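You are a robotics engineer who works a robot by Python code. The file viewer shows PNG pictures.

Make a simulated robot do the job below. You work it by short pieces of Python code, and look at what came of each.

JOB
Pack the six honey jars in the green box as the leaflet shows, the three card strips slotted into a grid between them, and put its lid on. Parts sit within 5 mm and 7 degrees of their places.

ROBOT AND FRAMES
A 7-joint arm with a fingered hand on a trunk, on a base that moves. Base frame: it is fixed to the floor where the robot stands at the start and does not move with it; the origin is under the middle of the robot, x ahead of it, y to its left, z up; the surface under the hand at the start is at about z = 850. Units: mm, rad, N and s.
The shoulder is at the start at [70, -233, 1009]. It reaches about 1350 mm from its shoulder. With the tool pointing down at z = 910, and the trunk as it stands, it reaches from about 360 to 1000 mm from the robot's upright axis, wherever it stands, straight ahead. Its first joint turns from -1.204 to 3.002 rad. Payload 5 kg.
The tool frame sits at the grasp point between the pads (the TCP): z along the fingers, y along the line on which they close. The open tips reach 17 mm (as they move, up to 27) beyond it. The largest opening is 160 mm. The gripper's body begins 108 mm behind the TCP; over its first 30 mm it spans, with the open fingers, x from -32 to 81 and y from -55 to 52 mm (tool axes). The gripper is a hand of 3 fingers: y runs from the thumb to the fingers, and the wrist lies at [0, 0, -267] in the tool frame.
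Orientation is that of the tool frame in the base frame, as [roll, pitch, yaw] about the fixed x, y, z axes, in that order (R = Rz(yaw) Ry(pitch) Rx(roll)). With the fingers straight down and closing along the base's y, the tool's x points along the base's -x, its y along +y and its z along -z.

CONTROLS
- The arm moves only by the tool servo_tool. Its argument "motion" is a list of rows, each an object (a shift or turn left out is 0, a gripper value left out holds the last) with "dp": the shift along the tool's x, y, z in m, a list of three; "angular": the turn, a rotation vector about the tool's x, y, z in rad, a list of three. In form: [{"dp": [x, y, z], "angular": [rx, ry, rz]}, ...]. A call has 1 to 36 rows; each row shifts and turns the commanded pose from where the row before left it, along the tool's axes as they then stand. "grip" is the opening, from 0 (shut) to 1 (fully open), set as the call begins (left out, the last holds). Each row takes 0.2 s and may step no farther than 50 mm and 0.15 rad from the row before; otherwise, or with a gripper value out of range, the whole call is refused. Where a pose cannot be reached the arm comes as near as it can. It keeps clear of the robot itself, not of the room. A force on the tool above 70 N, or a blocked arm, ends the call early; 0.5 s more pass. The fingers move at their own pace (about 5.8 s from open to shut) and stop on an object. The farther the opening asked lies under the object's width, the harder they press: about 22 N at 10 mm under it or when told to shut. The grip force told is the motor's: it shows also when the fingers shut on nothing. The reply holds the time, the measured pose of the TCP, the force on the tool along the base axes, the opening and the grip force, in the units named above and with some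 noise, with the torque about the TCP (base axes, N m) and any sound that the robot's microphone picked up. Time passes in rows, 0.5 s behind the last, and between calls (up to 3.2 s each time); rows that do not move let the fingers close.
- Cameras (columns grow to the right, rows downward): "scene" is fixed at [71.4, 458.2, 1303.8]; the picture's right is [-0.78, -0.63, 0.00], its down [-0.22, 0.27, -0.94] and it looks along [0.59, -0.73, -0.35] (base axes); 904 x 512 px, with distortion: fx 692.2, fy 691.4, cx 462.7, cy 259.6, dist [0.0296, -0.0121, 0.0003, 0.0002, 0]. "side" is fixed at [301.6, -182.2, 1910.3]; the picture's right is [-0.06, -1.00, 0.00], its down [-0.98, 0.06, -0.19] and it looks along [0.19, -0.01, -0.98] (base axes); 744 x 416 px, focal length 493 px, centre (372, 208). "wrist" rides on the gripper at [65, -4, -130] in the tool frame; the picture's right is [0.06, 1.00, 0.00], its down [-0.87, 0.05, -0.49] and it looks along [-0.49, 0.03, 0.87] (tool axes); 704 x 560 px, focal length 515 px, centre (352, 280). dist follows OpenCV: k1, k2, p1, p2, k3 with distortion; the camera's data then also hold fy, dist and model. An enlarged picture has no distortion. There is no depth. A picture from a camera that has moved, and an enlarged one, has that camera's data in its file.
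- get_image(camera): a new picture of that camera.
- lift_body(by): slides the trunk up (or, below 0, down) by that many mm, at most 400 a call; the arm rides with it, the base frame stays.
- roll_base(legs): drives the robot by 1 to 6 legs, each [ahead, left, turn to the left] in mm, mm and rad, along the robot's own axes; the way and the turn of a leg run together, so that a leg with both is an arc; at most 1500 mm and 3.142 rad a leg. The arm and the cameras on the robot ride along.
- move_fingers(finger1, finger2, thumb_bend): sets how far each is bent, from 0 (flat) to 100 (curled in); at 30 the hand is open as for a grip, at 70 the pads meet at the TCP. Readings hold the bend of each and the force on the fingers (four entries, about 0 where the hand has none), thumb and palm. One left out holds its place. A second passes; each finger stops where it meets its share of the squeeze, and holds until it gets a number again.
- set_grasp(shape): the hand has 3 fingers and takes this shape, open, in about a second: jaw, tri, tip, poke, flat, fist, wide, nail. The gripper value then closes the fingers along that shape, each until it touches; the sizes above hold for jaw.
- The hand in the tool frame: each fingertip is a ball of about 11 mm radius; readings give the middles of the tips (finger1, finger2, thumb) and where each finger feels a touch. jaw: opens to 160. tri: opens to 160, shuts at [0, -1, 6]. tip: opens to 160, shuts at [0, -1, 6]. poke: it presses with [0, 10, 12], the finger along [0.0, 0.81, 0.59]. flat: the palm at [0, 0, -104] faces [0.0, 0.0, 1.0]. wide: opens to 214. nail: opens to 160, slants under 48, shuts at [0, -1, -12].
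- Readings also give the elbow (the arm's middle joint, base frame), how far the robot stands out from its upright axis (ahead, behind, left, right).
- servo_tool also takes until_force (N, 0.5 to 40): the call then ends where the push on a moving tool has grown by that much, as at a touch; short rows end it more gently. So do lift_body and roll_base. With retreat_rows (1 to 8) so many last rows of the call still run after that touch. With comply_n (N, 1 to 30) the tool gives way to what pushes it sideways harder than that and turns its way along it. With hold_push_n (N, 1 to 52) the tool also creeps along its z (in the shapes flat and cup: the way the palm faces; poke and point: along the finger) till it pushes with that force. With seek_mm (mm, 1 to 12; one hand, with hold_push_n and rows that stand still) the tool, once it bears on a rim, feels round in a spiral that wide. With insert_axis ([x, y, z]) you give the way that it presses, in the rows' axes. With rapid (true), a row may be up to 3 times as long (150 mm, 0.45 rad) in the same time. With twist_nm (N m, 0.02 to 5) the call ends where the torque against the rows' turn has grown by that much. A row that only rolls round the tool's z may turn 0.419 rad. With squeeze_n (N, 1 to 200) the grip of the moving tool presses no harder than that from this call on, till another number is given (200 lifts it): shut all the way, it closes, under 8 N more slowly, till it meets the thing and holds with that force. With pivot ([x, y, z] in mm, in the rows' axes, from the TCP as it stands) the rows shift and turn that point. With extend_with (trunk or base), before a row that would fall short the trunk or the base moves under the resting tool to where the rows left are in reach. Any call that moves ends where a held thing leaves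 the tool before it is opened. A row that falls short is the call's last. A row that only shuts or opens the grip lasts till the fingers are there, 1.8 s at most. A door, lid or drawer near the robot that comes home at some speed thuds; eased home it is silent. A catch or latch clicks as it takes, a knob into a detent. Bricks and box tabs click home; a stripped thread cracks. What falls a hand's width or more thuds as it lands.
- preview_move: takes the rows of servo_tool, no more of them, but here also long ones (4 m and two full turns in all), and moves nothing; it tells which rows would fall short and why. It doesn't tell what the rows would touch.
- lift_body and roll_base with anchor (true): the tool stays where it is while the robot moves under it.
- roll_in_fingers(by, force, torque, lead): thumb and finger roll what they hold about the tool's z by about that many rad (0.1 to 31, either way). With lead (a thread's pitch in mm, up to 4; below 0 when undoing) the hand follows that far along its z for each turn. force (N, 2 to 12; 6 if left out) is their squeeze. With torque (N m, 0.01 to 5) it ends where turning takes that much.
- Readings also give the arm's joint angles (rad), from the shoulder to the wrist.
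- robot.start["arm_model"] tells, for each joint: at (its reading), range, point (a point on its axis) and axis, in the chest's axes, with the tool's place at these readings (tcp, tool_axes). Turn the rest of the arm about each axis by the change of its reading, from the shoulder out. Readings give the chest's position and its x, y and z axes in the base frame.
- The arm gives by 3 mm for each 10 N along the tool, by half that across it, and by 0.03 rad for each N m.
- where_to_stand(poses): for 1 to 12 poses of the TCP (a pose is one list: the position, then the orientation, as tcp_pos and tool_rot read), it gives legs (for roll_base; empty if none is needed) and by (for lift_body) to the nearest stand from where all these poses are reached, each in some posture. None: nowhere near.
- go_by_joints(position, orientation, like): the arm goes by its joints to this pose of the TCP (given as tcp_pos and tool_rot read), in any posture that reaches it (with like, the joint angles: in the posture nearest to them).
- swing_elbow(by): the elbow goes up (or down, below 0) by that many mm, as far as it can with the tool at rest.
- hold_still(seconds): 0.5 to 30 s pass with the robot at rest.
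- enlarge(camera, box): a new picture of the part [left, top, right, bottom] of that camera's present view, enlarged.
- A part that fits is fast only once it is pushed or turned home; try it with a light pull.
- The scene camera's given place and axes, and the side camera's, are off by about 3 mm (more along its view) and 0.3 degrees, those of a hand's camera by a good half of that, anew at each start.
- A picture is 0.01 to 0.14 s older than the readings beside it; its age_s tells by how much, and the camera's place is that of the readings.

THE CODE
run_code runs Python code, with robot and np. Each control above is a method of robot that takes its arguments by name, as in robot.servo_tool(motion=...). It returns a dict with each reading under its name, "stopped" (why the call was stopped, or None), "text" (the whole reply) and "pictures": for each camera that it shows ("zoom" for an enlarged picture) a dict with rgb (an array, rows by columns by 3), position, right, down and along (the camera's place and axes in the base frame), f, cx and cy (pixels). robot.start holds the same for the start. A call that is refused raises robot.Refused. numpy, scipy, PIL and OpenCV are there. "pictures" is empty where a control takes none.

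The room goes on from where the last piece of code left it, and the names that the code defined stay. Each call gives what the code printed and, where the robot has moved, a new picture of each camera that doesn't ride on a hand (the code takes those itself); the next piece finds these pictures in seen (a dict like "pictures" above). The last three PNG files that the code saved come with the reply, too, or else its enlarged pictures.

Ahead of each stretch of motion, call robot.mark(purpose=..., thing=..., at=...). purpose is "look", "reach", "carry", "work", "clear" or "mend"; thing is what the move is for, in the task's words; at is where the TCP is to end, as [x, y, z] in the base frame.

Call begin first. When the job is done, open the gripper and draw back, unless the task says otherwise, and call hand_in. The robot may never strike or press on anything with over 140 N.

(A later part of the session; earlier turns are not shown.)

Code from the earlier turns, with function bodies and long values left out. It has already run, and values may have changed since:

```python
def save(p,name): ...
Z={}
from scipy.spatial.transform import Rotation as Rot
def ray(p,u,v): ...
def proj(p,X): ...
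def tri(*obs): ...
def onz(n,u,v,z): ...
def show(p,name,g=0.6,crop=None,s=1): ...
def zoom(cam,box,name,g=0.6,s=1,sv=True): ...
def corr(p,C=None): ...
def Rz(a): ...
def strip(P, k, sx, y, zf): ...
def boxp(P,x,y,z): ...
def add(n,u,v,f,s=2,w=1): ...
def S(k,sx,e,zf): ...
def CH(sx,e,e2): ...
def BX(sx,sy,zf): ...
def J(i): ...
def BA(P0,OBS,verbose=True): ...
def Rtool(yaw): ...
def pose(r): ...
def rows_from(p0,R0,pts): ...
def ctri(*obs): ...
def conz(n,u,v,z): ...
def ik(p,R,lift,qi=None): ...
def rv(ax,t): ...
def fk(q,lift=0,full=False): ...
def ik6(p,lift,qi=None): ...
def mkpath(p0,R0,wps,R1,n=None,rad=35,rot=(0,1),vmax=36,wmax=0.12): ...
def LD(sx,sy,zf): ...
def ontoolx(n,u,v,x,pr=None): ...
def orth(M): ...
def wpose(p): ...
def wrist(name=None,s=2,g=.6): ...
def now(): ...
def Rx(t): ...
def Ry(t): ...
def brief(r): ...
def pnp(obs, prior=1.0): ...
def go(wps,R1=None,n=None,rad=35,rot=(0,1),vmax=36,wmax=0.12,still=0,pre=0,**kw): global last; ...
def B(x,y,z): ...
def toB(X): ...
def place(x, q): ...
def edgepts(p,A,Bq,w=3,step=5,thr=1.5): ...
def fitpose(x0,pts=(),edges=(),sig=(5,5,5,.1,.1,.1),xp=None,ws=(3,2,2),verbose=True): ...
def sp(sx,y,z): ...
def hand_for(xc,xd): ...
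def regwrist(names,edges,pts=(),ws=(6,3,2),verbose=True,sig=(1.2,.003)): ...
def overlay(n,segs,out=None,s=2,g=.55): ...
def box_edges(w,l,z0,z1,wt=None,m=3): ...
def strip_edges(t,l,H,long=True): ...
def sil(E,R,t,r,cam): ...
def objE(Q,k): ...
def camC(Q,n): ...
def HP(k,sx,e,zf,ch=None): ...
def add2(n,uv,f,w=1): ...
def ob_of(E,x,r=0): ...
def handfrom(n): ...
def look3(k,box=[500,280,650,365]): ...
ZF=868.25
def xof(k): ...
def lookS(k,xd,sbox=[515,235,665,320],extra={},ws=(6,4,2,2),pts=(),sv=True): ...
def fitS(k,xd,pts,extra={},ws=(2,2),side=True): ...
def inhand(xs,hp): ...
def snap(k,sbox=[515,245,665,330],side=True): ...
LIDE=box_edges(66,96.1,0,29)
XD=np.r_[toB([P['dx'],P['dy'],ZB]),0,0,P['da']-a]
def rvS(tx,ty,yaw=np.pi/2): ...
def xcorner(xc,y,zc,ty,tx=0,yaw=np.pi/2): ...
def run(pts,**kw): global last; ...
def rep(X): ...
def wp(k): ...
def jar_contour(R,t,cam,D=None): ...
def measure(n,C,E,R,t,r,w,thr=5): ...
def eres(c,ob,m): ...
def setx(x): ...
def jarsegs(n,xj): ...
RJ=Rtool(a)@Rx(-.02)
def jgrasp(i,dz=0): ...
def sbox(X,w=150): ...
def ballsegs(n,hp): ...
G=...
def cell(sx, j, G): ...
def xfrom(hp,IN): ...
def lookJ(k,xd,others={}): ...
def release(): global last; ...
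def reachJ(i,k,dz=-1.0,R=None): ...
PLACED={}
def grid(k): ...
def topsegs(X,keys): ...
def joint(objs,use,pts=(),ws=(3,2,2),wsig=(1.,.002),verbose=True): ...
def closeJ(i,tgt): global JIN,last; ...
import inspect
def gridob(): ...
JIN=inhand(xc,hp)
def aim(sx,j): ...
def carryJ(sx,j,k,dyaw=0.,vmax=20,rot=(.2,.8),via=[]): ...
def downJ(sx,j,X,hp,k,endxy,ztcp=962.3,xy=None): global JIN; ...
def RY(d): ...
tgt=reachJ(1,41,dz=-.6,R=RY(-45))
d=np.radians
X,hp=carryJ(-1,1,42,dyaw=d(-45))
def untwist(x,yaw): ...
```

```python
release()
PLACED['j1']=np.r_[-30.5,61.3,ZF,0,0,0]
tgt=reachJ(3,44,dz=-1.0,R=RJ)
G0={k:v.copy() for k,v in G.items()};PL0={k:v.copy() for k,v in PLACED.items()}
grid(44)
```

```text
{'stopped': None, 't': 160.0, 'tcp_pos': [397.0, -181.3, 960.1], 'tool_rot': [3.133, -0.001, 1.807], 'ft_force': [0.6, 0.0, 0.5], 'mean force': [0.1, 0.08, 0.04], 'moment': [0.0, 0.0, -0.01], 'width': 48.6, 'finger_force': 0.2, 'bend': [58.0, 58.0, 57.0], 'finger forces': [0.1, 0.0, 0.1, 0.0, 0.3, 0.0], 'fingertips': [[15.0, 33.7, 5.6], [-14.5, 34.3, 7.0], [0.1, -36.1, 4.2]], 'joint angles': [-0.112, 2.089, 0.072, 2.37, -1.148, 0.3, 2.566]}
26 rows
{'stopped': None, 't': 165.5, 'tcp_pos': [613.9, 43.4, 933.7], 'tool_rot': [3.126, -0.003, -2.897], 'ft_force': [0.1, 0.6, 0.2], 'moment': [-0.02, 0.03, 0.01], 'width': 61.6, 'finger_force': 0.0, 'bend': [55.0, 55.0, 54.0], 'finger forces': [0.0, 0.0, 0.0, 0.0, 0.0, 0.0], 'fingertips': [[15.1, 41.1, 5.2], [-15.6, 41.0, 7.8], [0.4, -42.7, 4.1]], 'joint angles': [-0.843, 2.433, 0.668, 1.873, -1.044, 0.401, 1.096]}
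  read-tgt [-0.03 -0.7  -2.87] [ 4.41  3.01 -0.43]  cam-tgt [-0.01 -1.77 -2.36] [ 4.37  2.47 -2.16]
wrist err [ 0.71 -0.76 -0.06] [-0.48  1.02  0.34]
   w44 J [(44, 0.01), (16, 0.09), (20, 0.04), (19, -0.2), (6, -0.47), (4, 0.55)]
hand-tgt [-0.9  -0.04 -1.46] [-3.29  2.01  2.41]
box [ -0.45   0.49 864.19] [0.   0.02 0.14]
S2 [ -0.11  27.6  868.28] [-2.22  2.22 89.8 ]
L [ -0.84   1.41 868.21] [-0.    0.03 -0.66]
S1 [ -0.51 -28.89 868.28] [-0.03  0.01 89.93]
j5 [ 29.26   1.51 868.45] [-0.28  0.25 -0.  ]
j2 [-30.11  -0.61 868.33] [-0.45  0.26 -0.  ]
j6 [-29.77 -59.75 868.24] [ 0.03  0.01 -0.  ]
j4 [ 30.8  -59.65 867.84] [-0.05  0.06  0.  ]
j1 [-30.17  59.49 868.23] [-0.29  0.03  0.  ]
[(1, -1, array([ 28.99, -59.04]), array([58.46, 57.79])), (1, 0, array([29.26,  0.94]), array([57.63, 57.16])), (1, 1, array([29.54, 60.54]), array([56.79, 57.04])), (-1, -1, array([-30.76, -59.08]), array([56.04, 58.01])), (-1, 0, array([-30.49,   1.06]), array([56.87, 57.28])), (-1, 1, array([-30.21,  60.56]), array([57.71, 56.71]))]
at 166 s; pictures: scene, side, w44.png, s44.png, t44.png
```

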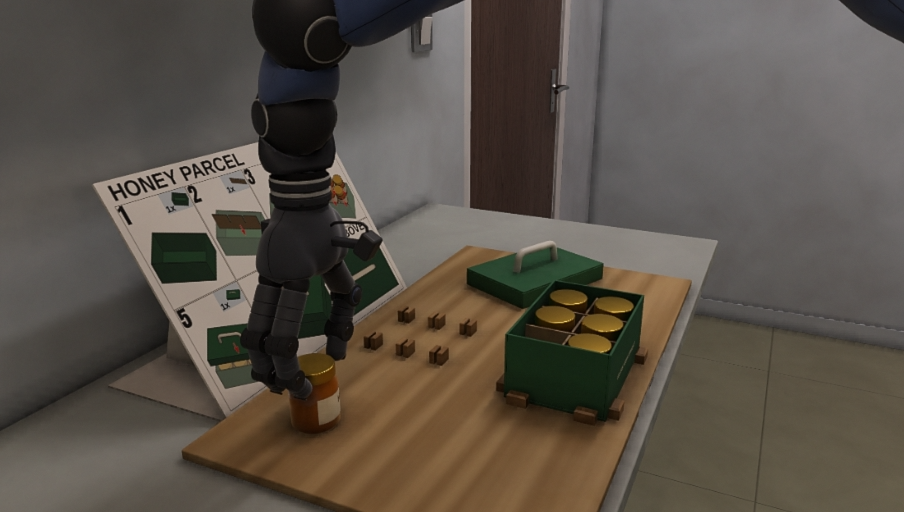

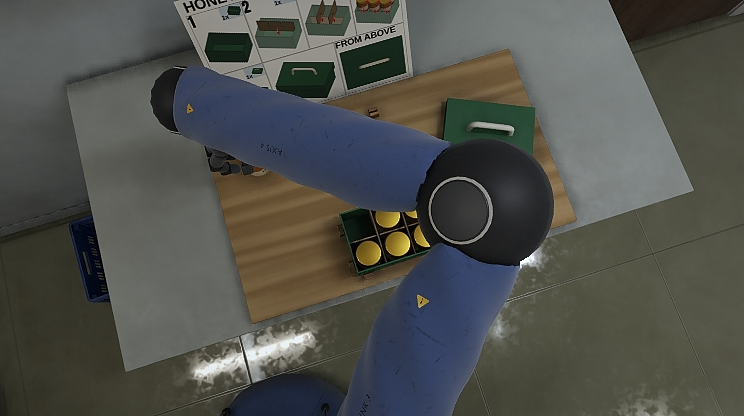

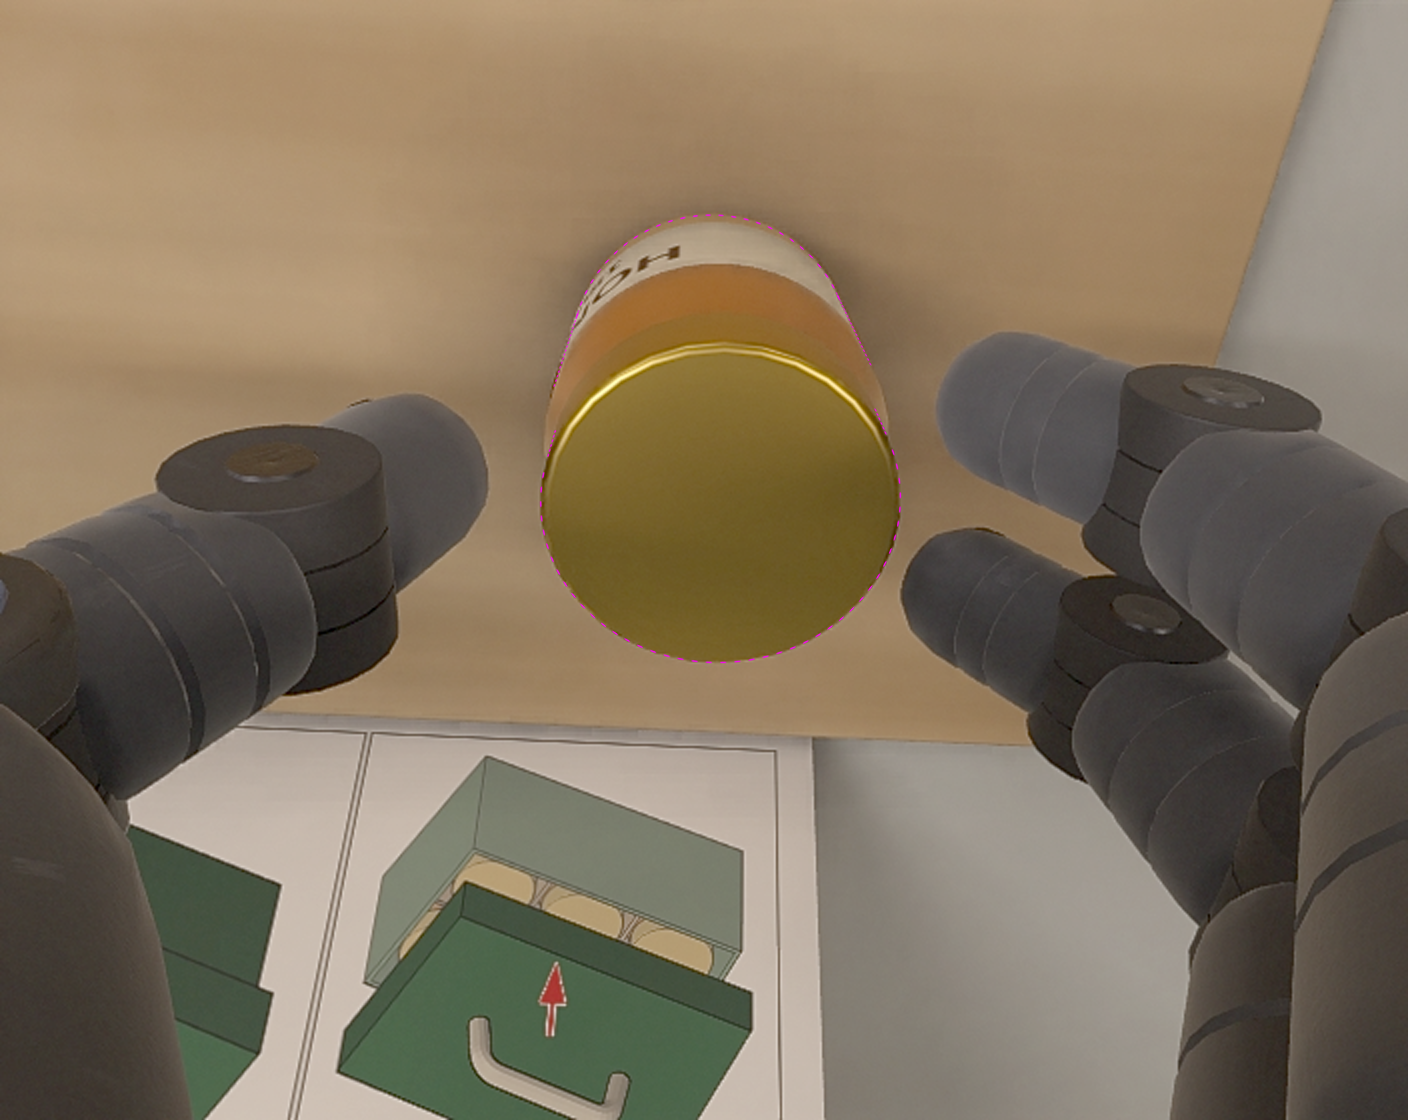

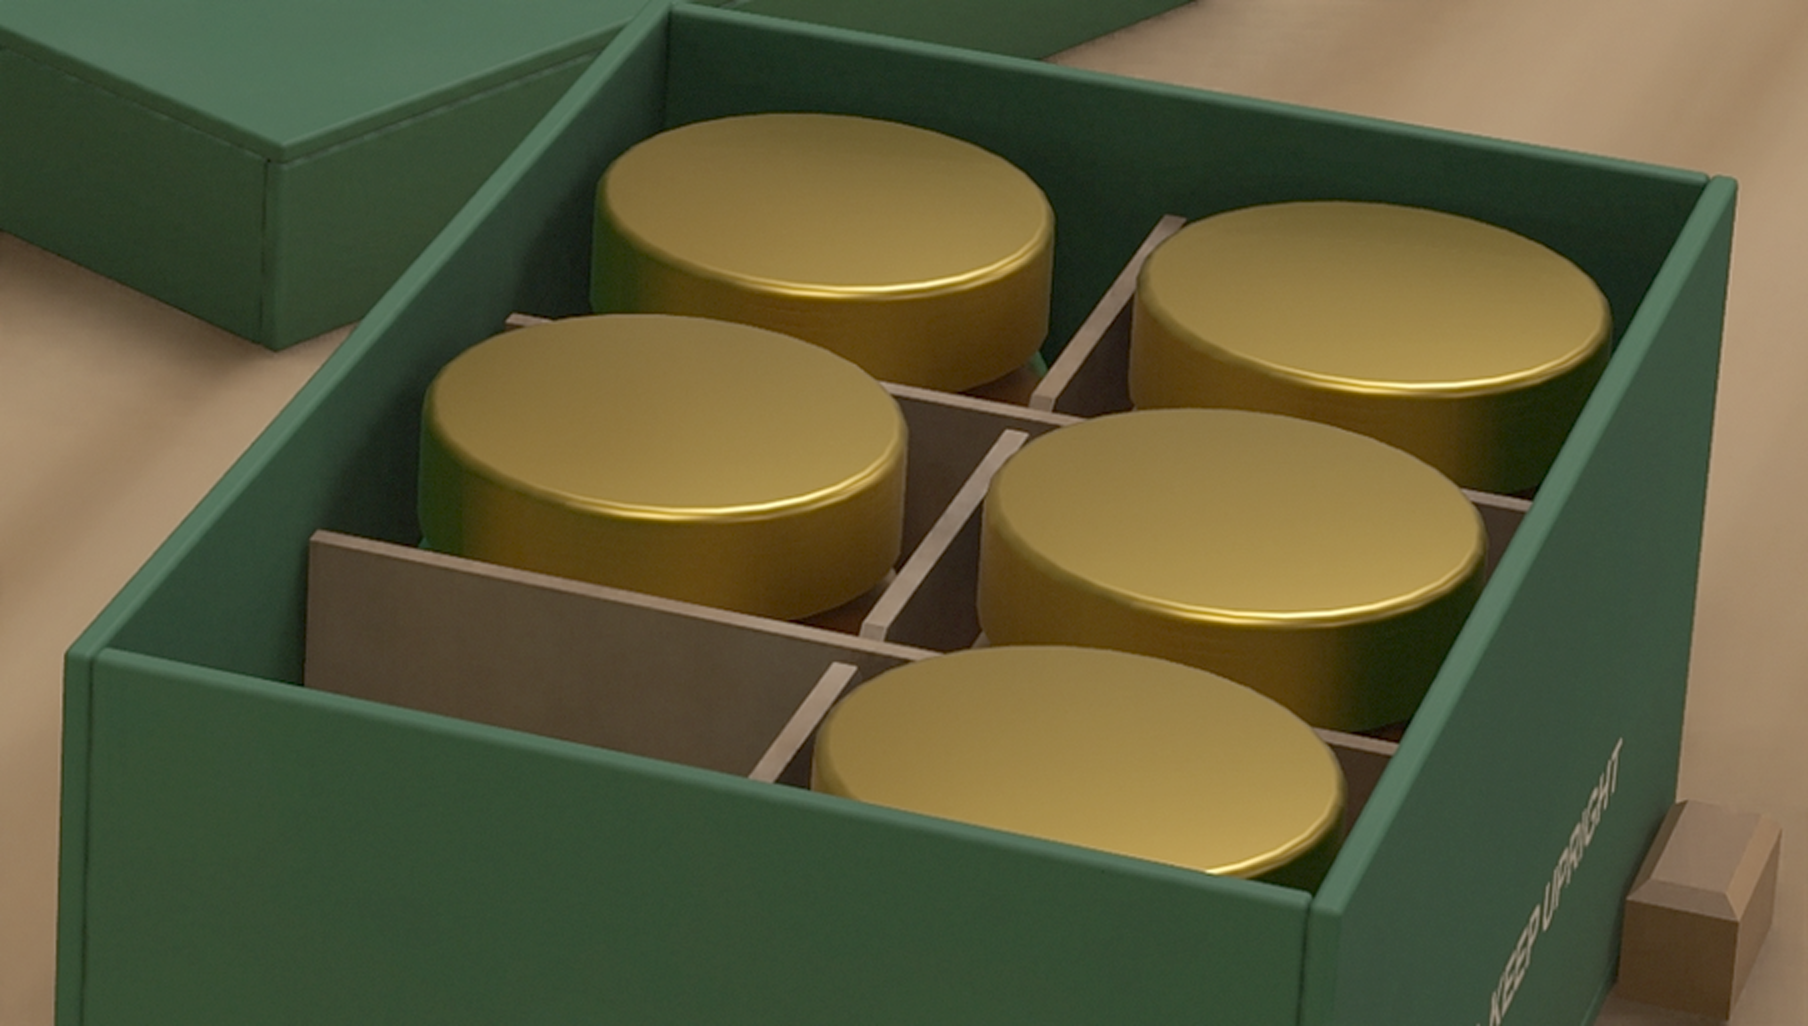

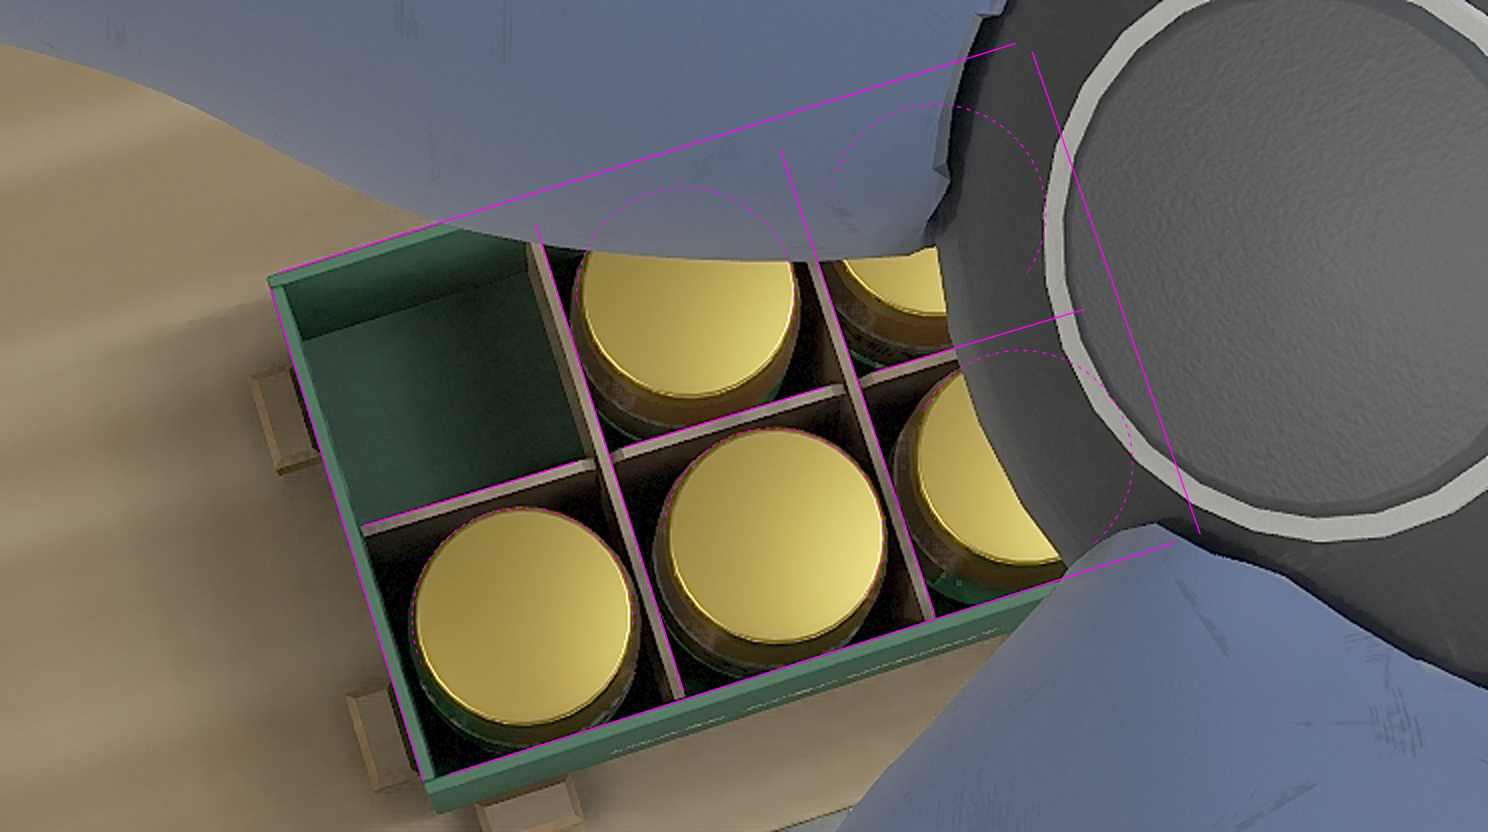

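```python
PLACED['j4']=PL0['j4']
closeJ(3,tgt)
JIN=(JIN[0],JIN[1]@Rz(-np.pi/2))
X,hp=carryJ(1,1,45,dyaw=np.pi/2,rot=(.22,.88))
```

```text
5 rows
{'stopped': None, 't': 167.0, 'tcp_pos': [614.9, 43.7, 934.5], 'tool_rot': [3.126, -0.003, -2.897], 'ft_force': [-0.3, 0.3, 0.1], 'mean force': [-0.08, 0.44, 0.41], 'moment': [0.01, 0.0, 0.02], 'width': 42.7, 'finger_force': 13.7, 'bend': [60.0, 60.0, 59.0], 'finger forces': [4.4, 3.7, 0.1, 0.1, 8.1, 0.0], 'fingertips': [[15.6, 30.4, 7.2], [-14.7, 30.8, 5.3], [-0.2, -33.3, 3.9]], 'touch': [[11.0, 22.6, 6.0], [-12.5, 23.3, 5.6], [-1.1, -23.4, 4.9]], 'joint angles': [-0.843, 2.435, 0.668, 1.869, -1.044, 0.403, 1.094]}
  read-tgt [ 0.97 -0.4  -2.07] [1.11 0.95 1.94]  cam-tgt [ 0.74  0.09 -1.74] [1.19 0.11 0.72]
cap top in hand [-0.3   2.22 -0.96]
26 rows
{'stopped': None, 't': 172.5, 'tcp_pos': [460.6, -166.1, 1008.1], 'tool_rot': [3.121, -0.004, -1.328], 'ft_force': [0.0, -1.3, -2.6], 'moment': [0.01, 0.01, -0.01], 'width': 40.7, 'finger_force': 14.5, 'bend': [60.0, 60.0, 60.0], 'finger forces': [6.0, 5.1, 0.0, 0.0, 11.5, 0.0], 'fingertips': [[15.2, 29.9, 6.3], [-15.4, 30.0, 5.8], [-0.4, -31.9, 5.3]], 'touch': [[11.1, 23.3, 7.1], [-11.6, 22.3, 5.6], [-0.6, -22.8, 5.1]], 'joint angles': [-0.234, 2.166, 0.225, 2.211, -1.18, 0.431, -0.637]}
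  read-tgt [ 2.23 -0.35 -1.5 ] [-3.9   1.91  3.75]  cam-tgt [ 2.92 -0.6  -1.1 ] [-2.4   0.98  0.96]
aim [29.71 60.59]
wrist err [ 0.59 -0.53  0.67] [-0.71 -3.62 -2.27]
J [ 30.88  58.55 936.5 ] deg [0.33 0.03 0.02] sd [0.06 0.09 0.04] [0.15 0.11 1.15]
   w45 box [(28, -0.0), (23, -0.03), (7, 0.14)]
   w45 L [(17, 0.29), (12, 0.28)]
   w45 S1 []
   w45 S2 [(24, -0.12), (29, 0.08)]
   w45 j5 [(15, 0.98)]
   w45 j2 [(15, 0.83), (6, 0.11), (20, 0.5), (1, -1.23)]
   w45 j6 []
   w45 j4 []
   w45 j1 [(16, -0.04), (9, 0.35), (9, -0.44), (2, 0.54), (6, -0.4)]
   w45 J [(33, 0.25), (26, 0.14), (19, -0.47), (20, -0.34), (4, 0.52)]
   s45 J [(28, 0.02), (14, -0.05), (18, 0.19), (20, -0.4), (3, 0.33), (1, -0.51)]
hand-CUR [ 1.29 -0.68 -1.34] jar err [ 2.17 -1.03 -0.8 ] in hand [-0.1   0.33 71.77]
at 173 s; pictures: scene, side, w45.png, s45.png
```

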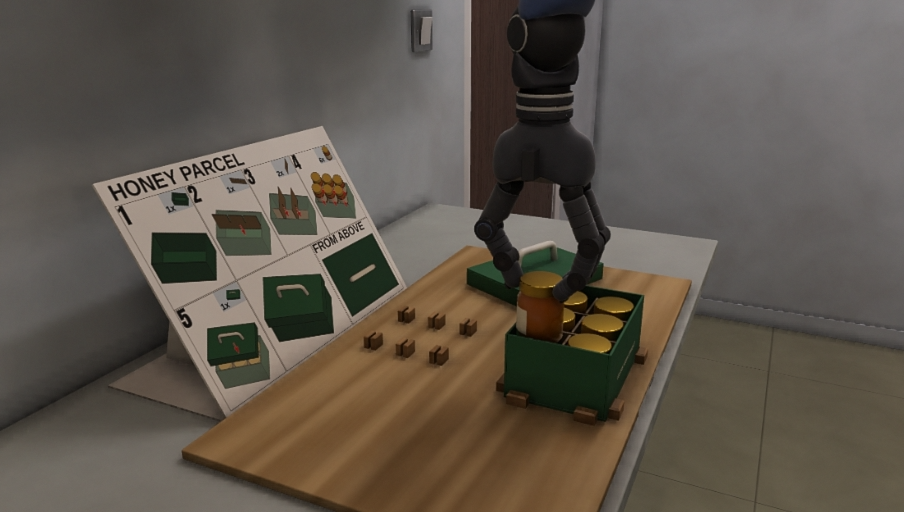

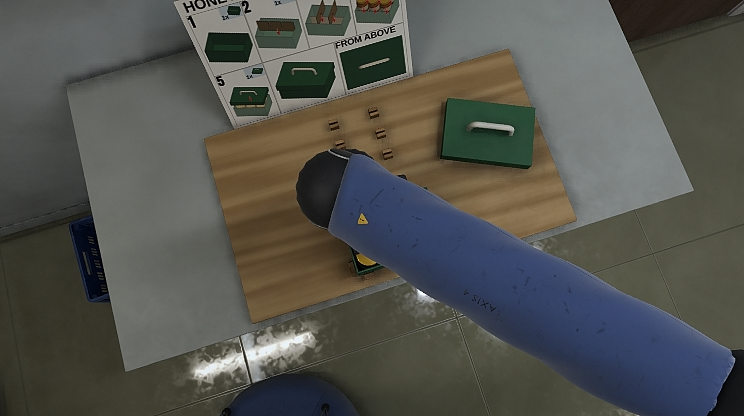

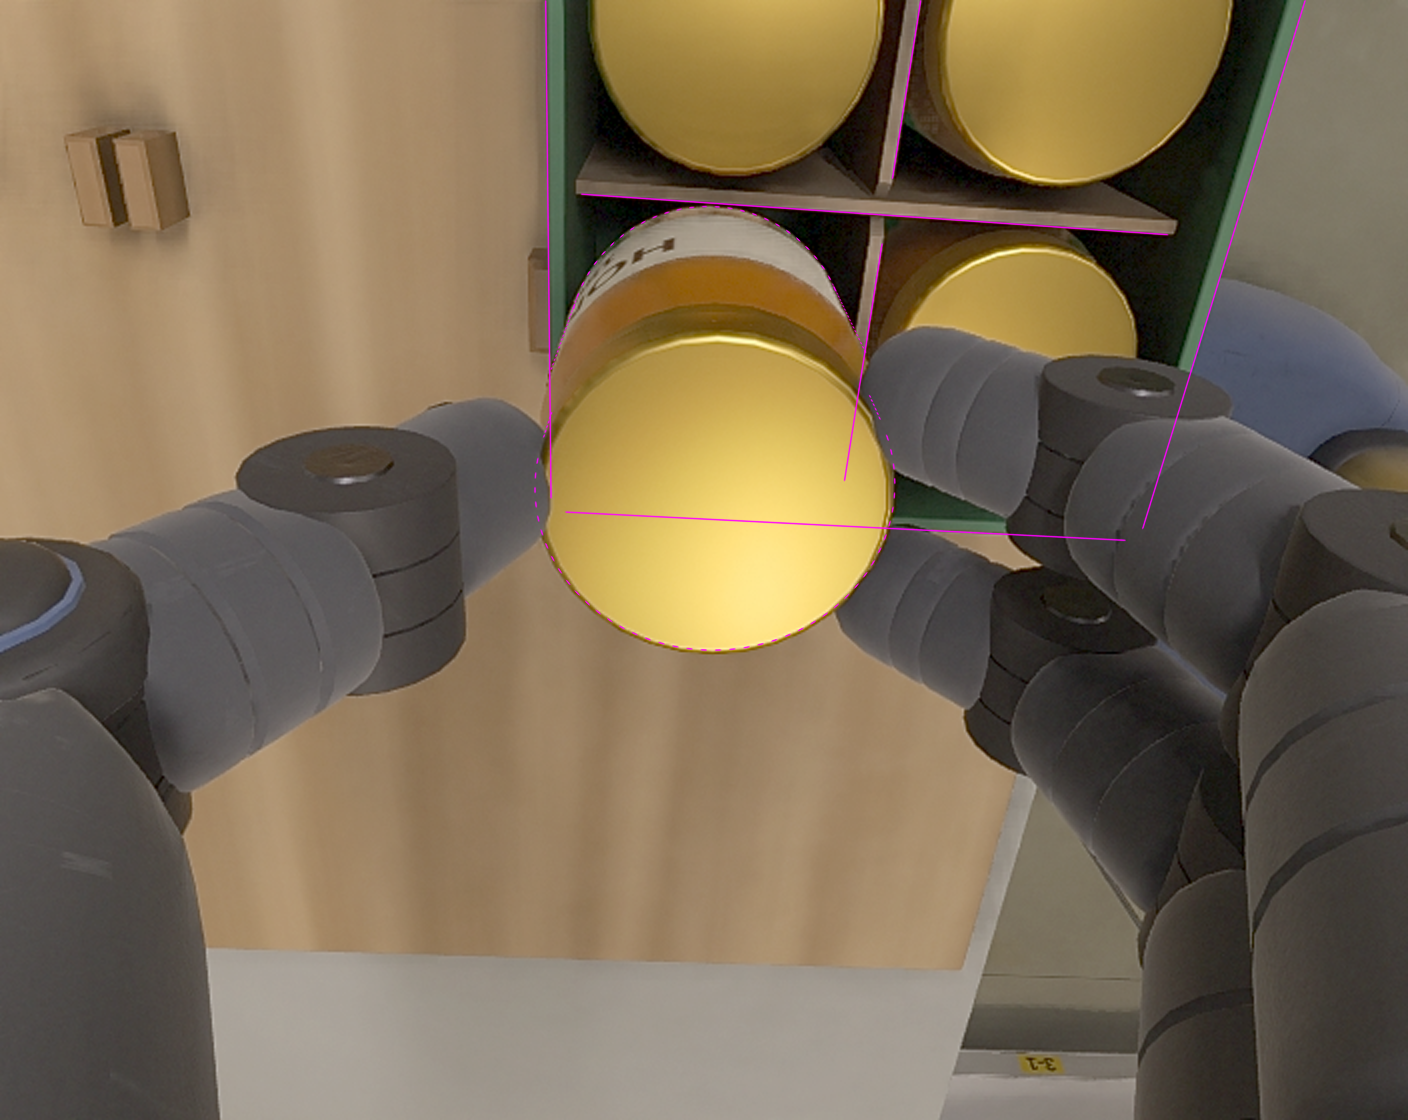

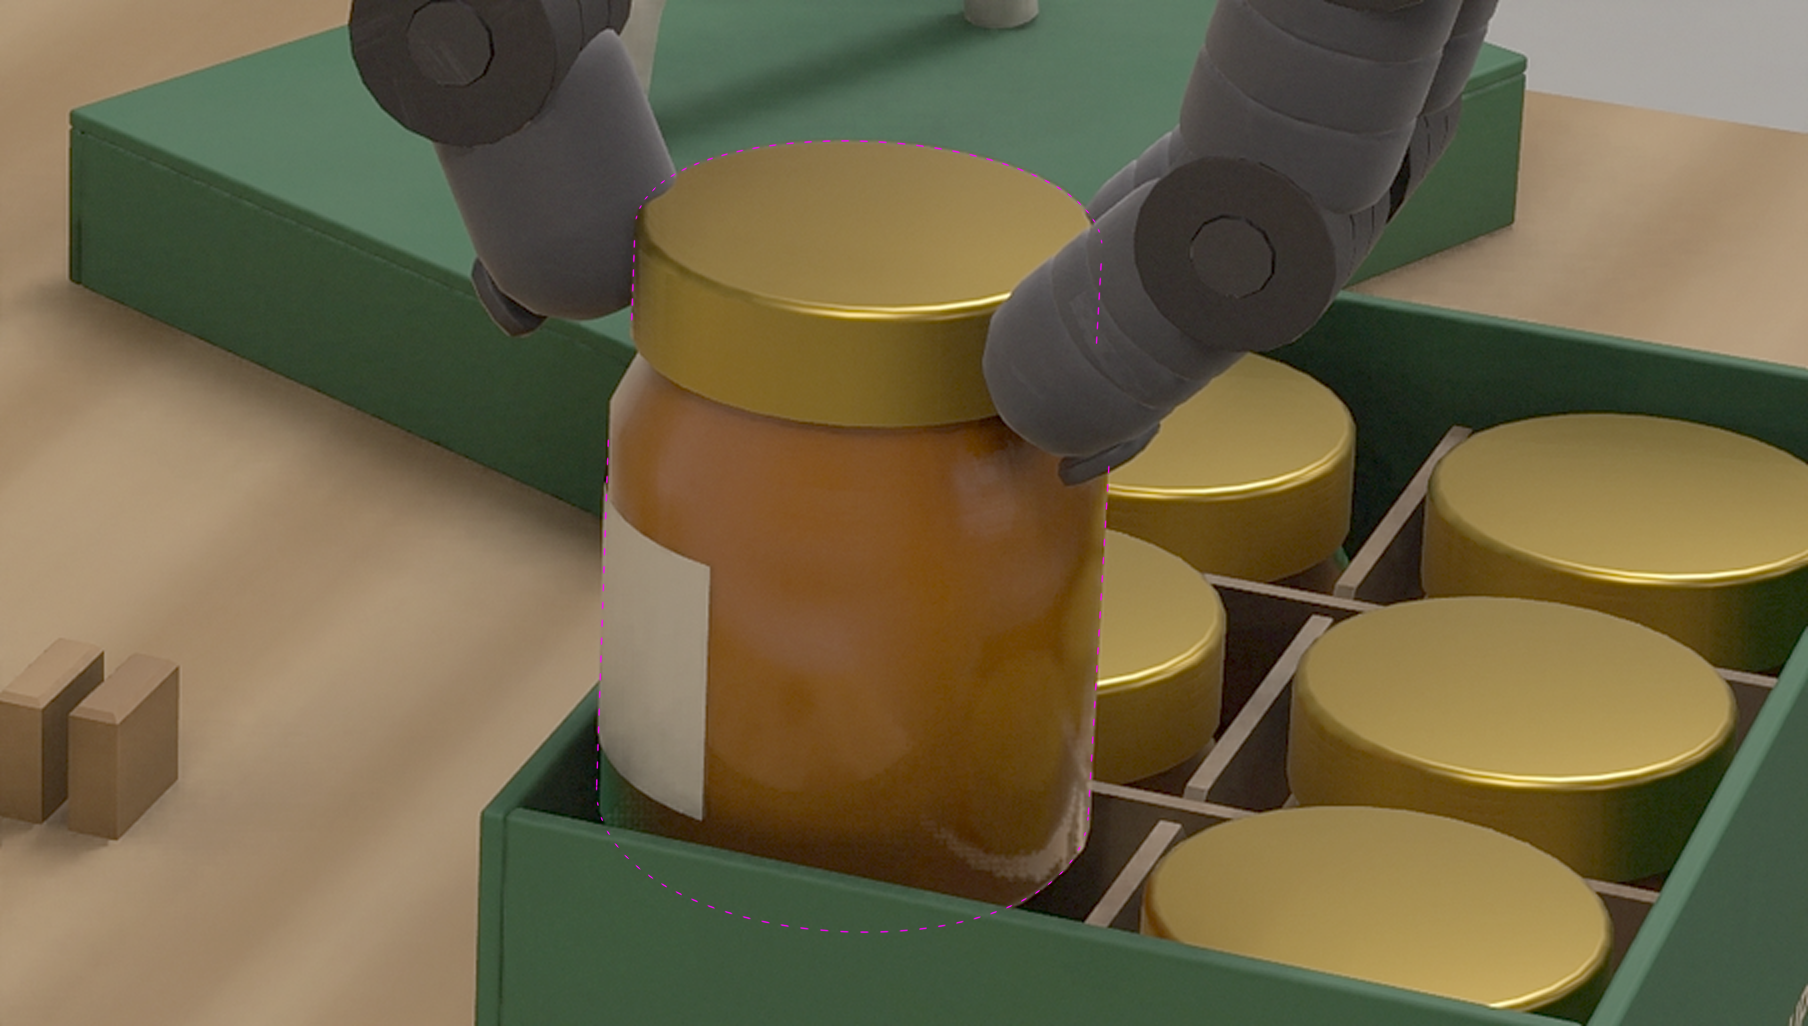

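```python
downJ(1,1,X,hp,46,[29.8,60.6],xy=[29.8,60.9],ztcp=962.5)
```

```text
14 rows
{'stopped': None, 't': 175.7, 'tcp_pos': [457.3, -164.7, 962.8], 'tool_rot': [3.126, -0.009, -1.328], 'ft_force': [-0.7, -0.5, -2.2], 'moment': [0.02, -0.02, -0.02], 'width': 40.7, 'finger_force': 13.9, 'bend': [60.0, 60.0, 60.0], 'finger forces': [5.9, 5.2, 0.1, 0.1, 11.5, 0.1], 'fingertips': [[15.2, 29.9, 6.3], [-15.4, 30.0, 5.8], [-0.4, -31.9, 5.3]], 'touch': [[11.2, 22.3, 6.8], [-12.6, 23.1, 6.1], [-1.3, -22.7, 5.1]], 'joint angles': [-0.3, 2.145, 0.215, 2.236, -1.136, 0.344, -0.609]}
at 176 s; pictures: scene, side, w46.png, s46.png
```

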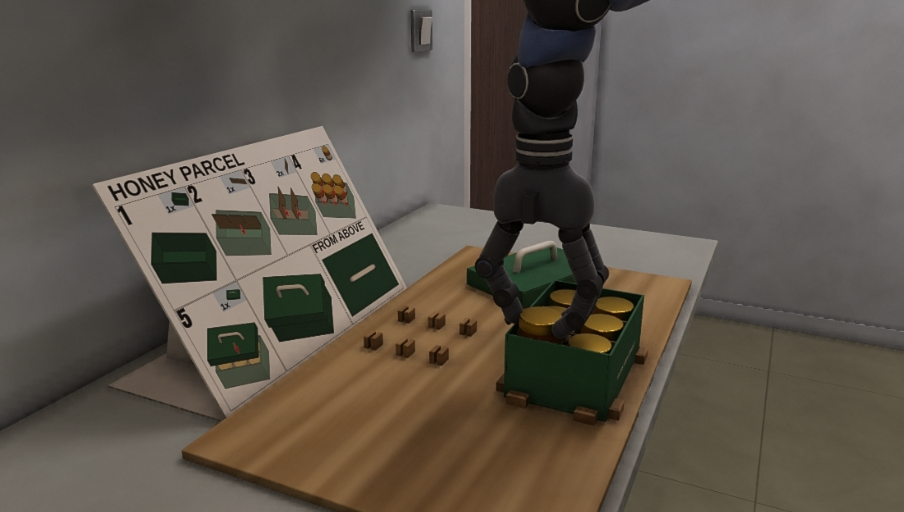

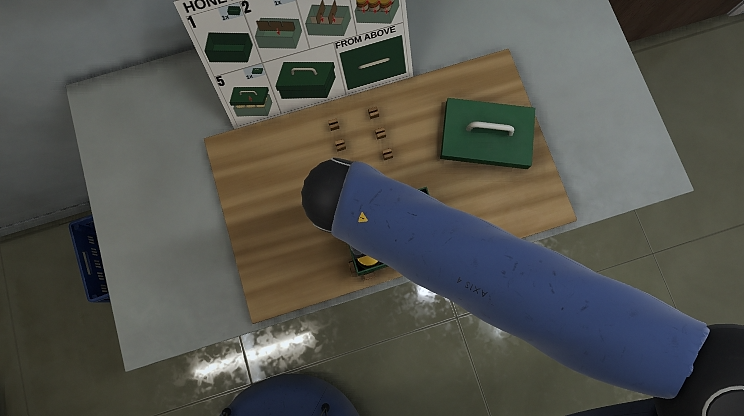

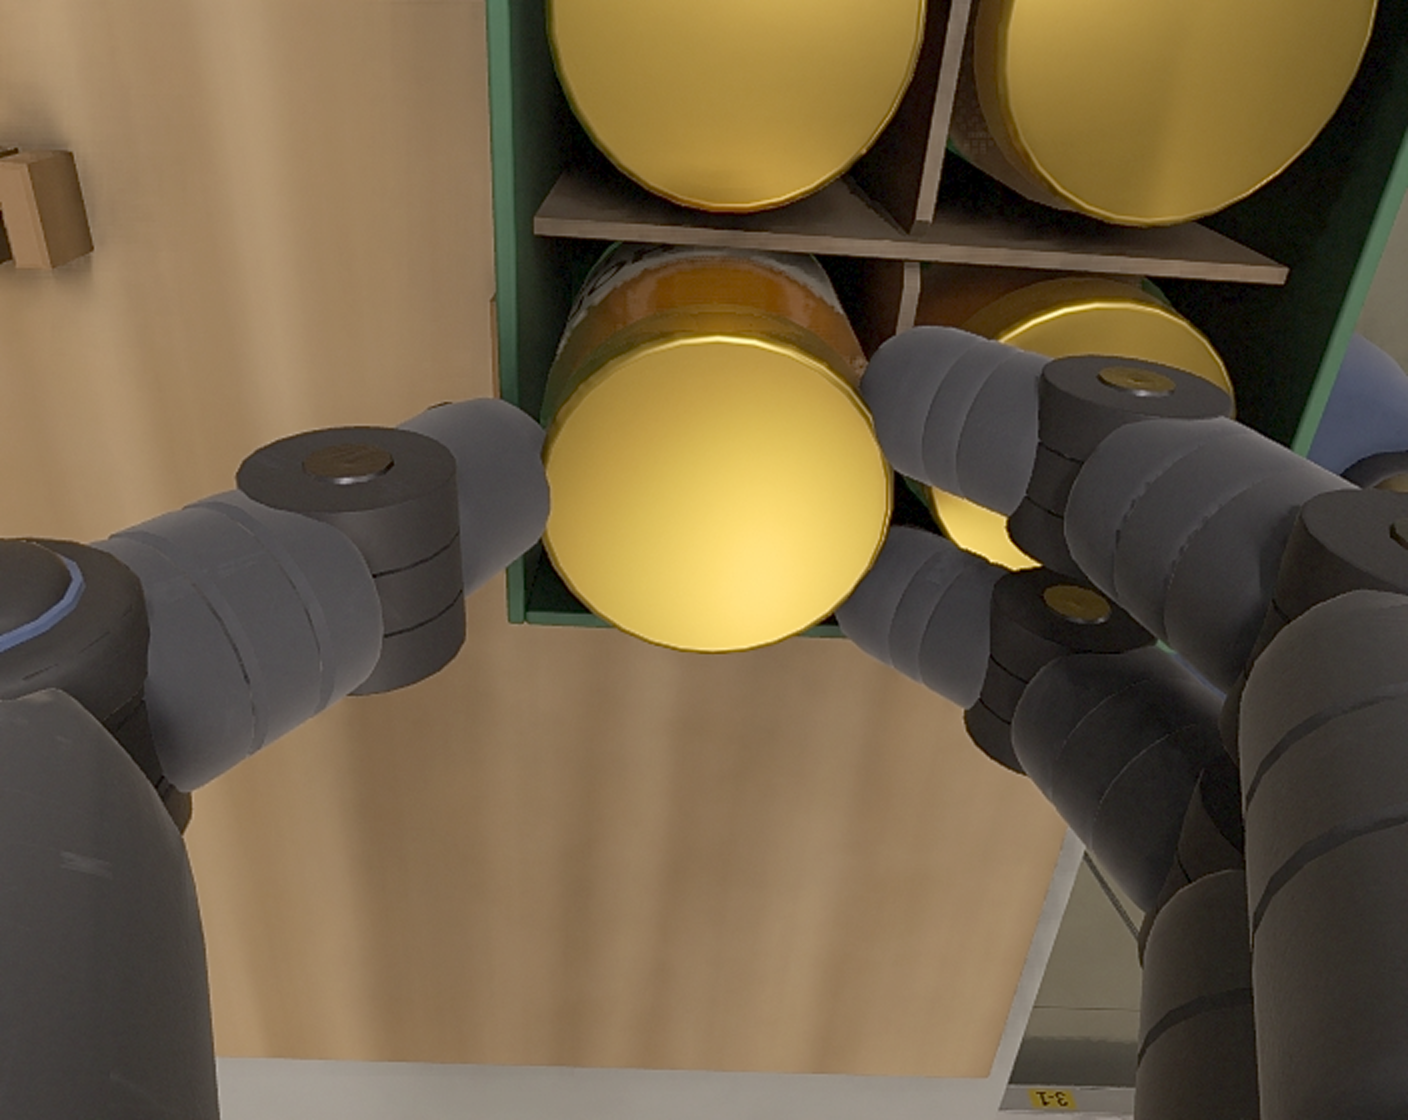

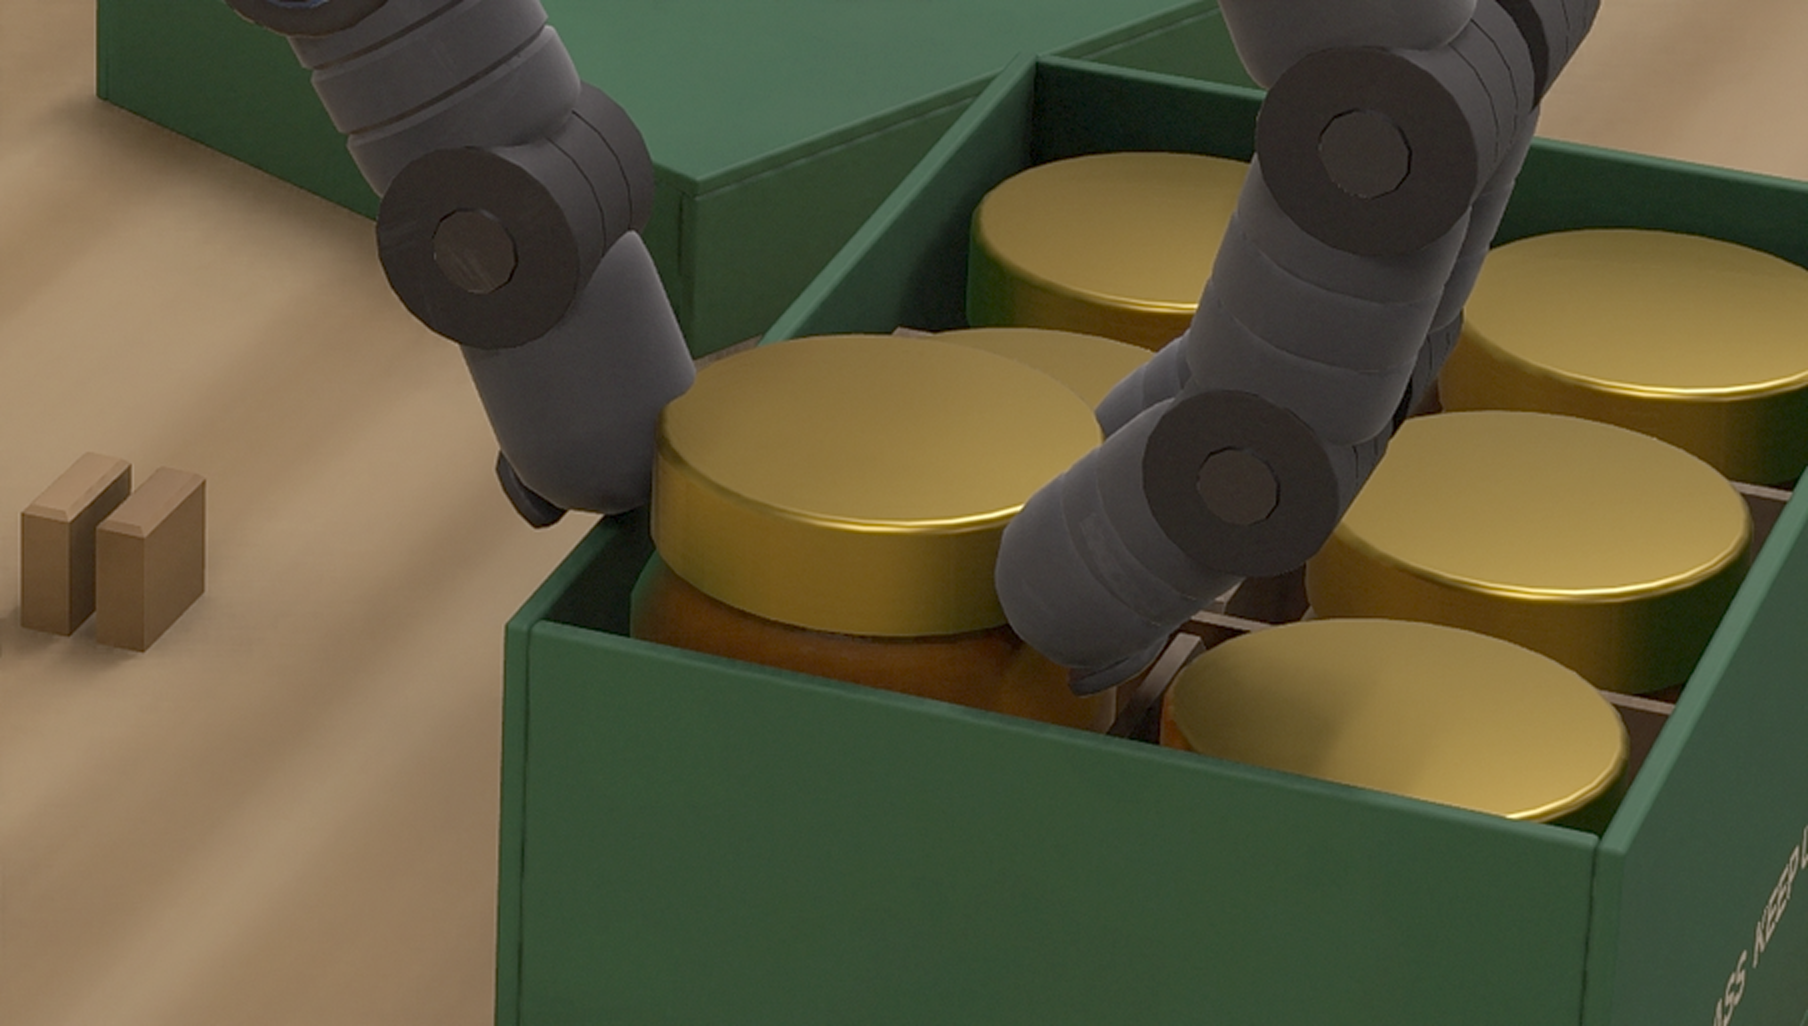

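```python
print(XD,[np.unique(np.round(np.abs(np.r_[LIDE[0],LIDE[1]])[:,i],2)) for i in range(3)]);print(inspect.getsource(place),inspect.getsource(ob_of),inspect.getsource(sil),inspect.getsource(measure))
zoom('side',[428,96,552,172],'tl',s=2,sv=False);zoom('scene',[460,228,610,313],'sl',s=2,sv=False)
Y=joint({'D':(LIDE,XD,np.array([1,1,.1,.001,.001,.01]),.55)},[('tl','D'),('sl','D'),('s40','D')])
def handlesegs(n,x,hz,r,hl,):
    cp=corr(Z[n],Z[n].get('C'))['position'];out=[]
    for A,Bq in[([0,-hl+10,hz],[0,hl-10,hz]),([0,-hl,29],[0,-hl,hz-10]),([0,hl,29],[0,hl,hz-10])]:
        A,Bq=place(x,[A,Bq]);u=Bq-A;nn=np.cross(u,A-cp);nn/=np.linalg.norm(nn)
        out+=[[A+s*r*nn,Bq+s*r*nn] for s in(1,-1)]
    return out
def lidsegs(n,x):
    A,Bq,ok=sil(*ob_of(LIDE,x,.55),corr(Z[n],Z[n].get('C'))['position']);return [[p,q] for p,q in zip(A[ok],Bq[ok])]
for n in['tl','sl']: overlay(n,handlesegs(n,Y['D'],61,6,42)+lidsegs(n,Y['D']))
```

```text
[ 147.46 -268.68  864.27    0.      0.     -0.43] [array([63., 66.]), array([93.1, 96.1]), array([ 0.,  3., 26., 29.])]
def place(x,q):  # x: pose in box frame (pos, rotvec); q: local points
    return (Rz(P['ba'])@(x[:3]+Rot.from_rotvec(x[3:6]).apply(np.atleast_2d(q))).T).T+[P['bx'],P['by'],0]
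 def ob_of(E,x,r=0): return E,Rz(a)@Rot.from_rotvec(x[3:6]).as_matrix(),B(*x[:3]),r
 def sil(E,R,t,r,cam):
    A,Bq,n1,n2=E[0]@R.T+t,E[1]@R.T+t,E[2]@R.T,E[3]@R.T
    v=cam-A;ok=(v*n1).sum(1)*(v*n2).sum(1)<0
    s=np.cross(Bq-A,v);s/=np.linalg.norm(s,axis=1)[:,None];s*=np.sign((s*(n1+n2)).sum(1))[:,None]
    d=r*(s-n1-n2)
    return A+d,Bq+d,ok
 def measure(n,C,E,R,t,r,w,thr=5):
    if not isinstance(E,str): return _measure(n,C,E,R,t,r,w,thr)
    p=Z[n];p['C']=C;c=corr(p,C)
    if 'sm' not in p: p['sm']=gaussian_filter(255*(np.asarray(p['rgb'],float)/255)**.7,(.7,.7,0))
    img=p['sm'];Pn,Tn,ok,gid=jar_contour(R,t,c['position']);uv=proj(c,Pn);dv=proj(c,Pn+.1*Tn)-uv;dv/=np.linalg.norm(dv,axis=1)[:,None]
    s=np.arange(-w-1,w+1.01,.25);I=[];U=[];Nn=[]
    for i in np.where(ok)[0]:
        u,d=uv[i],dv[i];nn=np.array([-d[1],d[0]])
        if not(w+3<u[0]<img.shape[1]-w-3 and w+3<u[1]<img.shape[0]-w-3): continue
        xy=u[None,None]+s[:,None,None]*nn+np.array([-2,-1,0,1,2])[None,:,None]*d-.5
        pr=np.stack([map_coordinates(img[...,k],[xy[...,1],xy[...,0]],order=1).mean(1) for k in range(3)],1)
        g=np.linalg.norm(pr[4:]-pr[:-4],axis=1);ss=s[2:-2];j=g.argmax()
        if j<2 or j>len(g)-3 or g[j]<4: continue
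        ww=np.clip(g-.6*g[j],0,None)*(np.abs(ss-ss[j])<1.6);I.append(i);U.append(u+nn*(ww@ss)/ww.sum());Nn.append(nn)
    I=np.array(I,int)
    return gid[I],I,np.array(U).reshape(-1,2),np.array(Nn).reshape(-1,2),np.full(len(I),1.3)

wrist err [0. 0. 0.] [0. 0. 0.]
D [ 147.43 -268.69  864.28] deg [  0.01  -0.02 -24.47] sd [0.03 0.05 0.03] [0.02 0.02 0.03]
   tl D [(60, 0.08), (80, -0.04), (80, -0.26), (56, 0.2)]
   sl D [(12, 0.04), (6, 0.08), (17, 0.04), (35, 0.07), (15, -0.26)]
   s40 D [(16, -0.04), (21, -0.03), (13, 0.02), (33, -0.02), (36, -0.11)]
at 176 s; pictures: tl.png, sl.png
```

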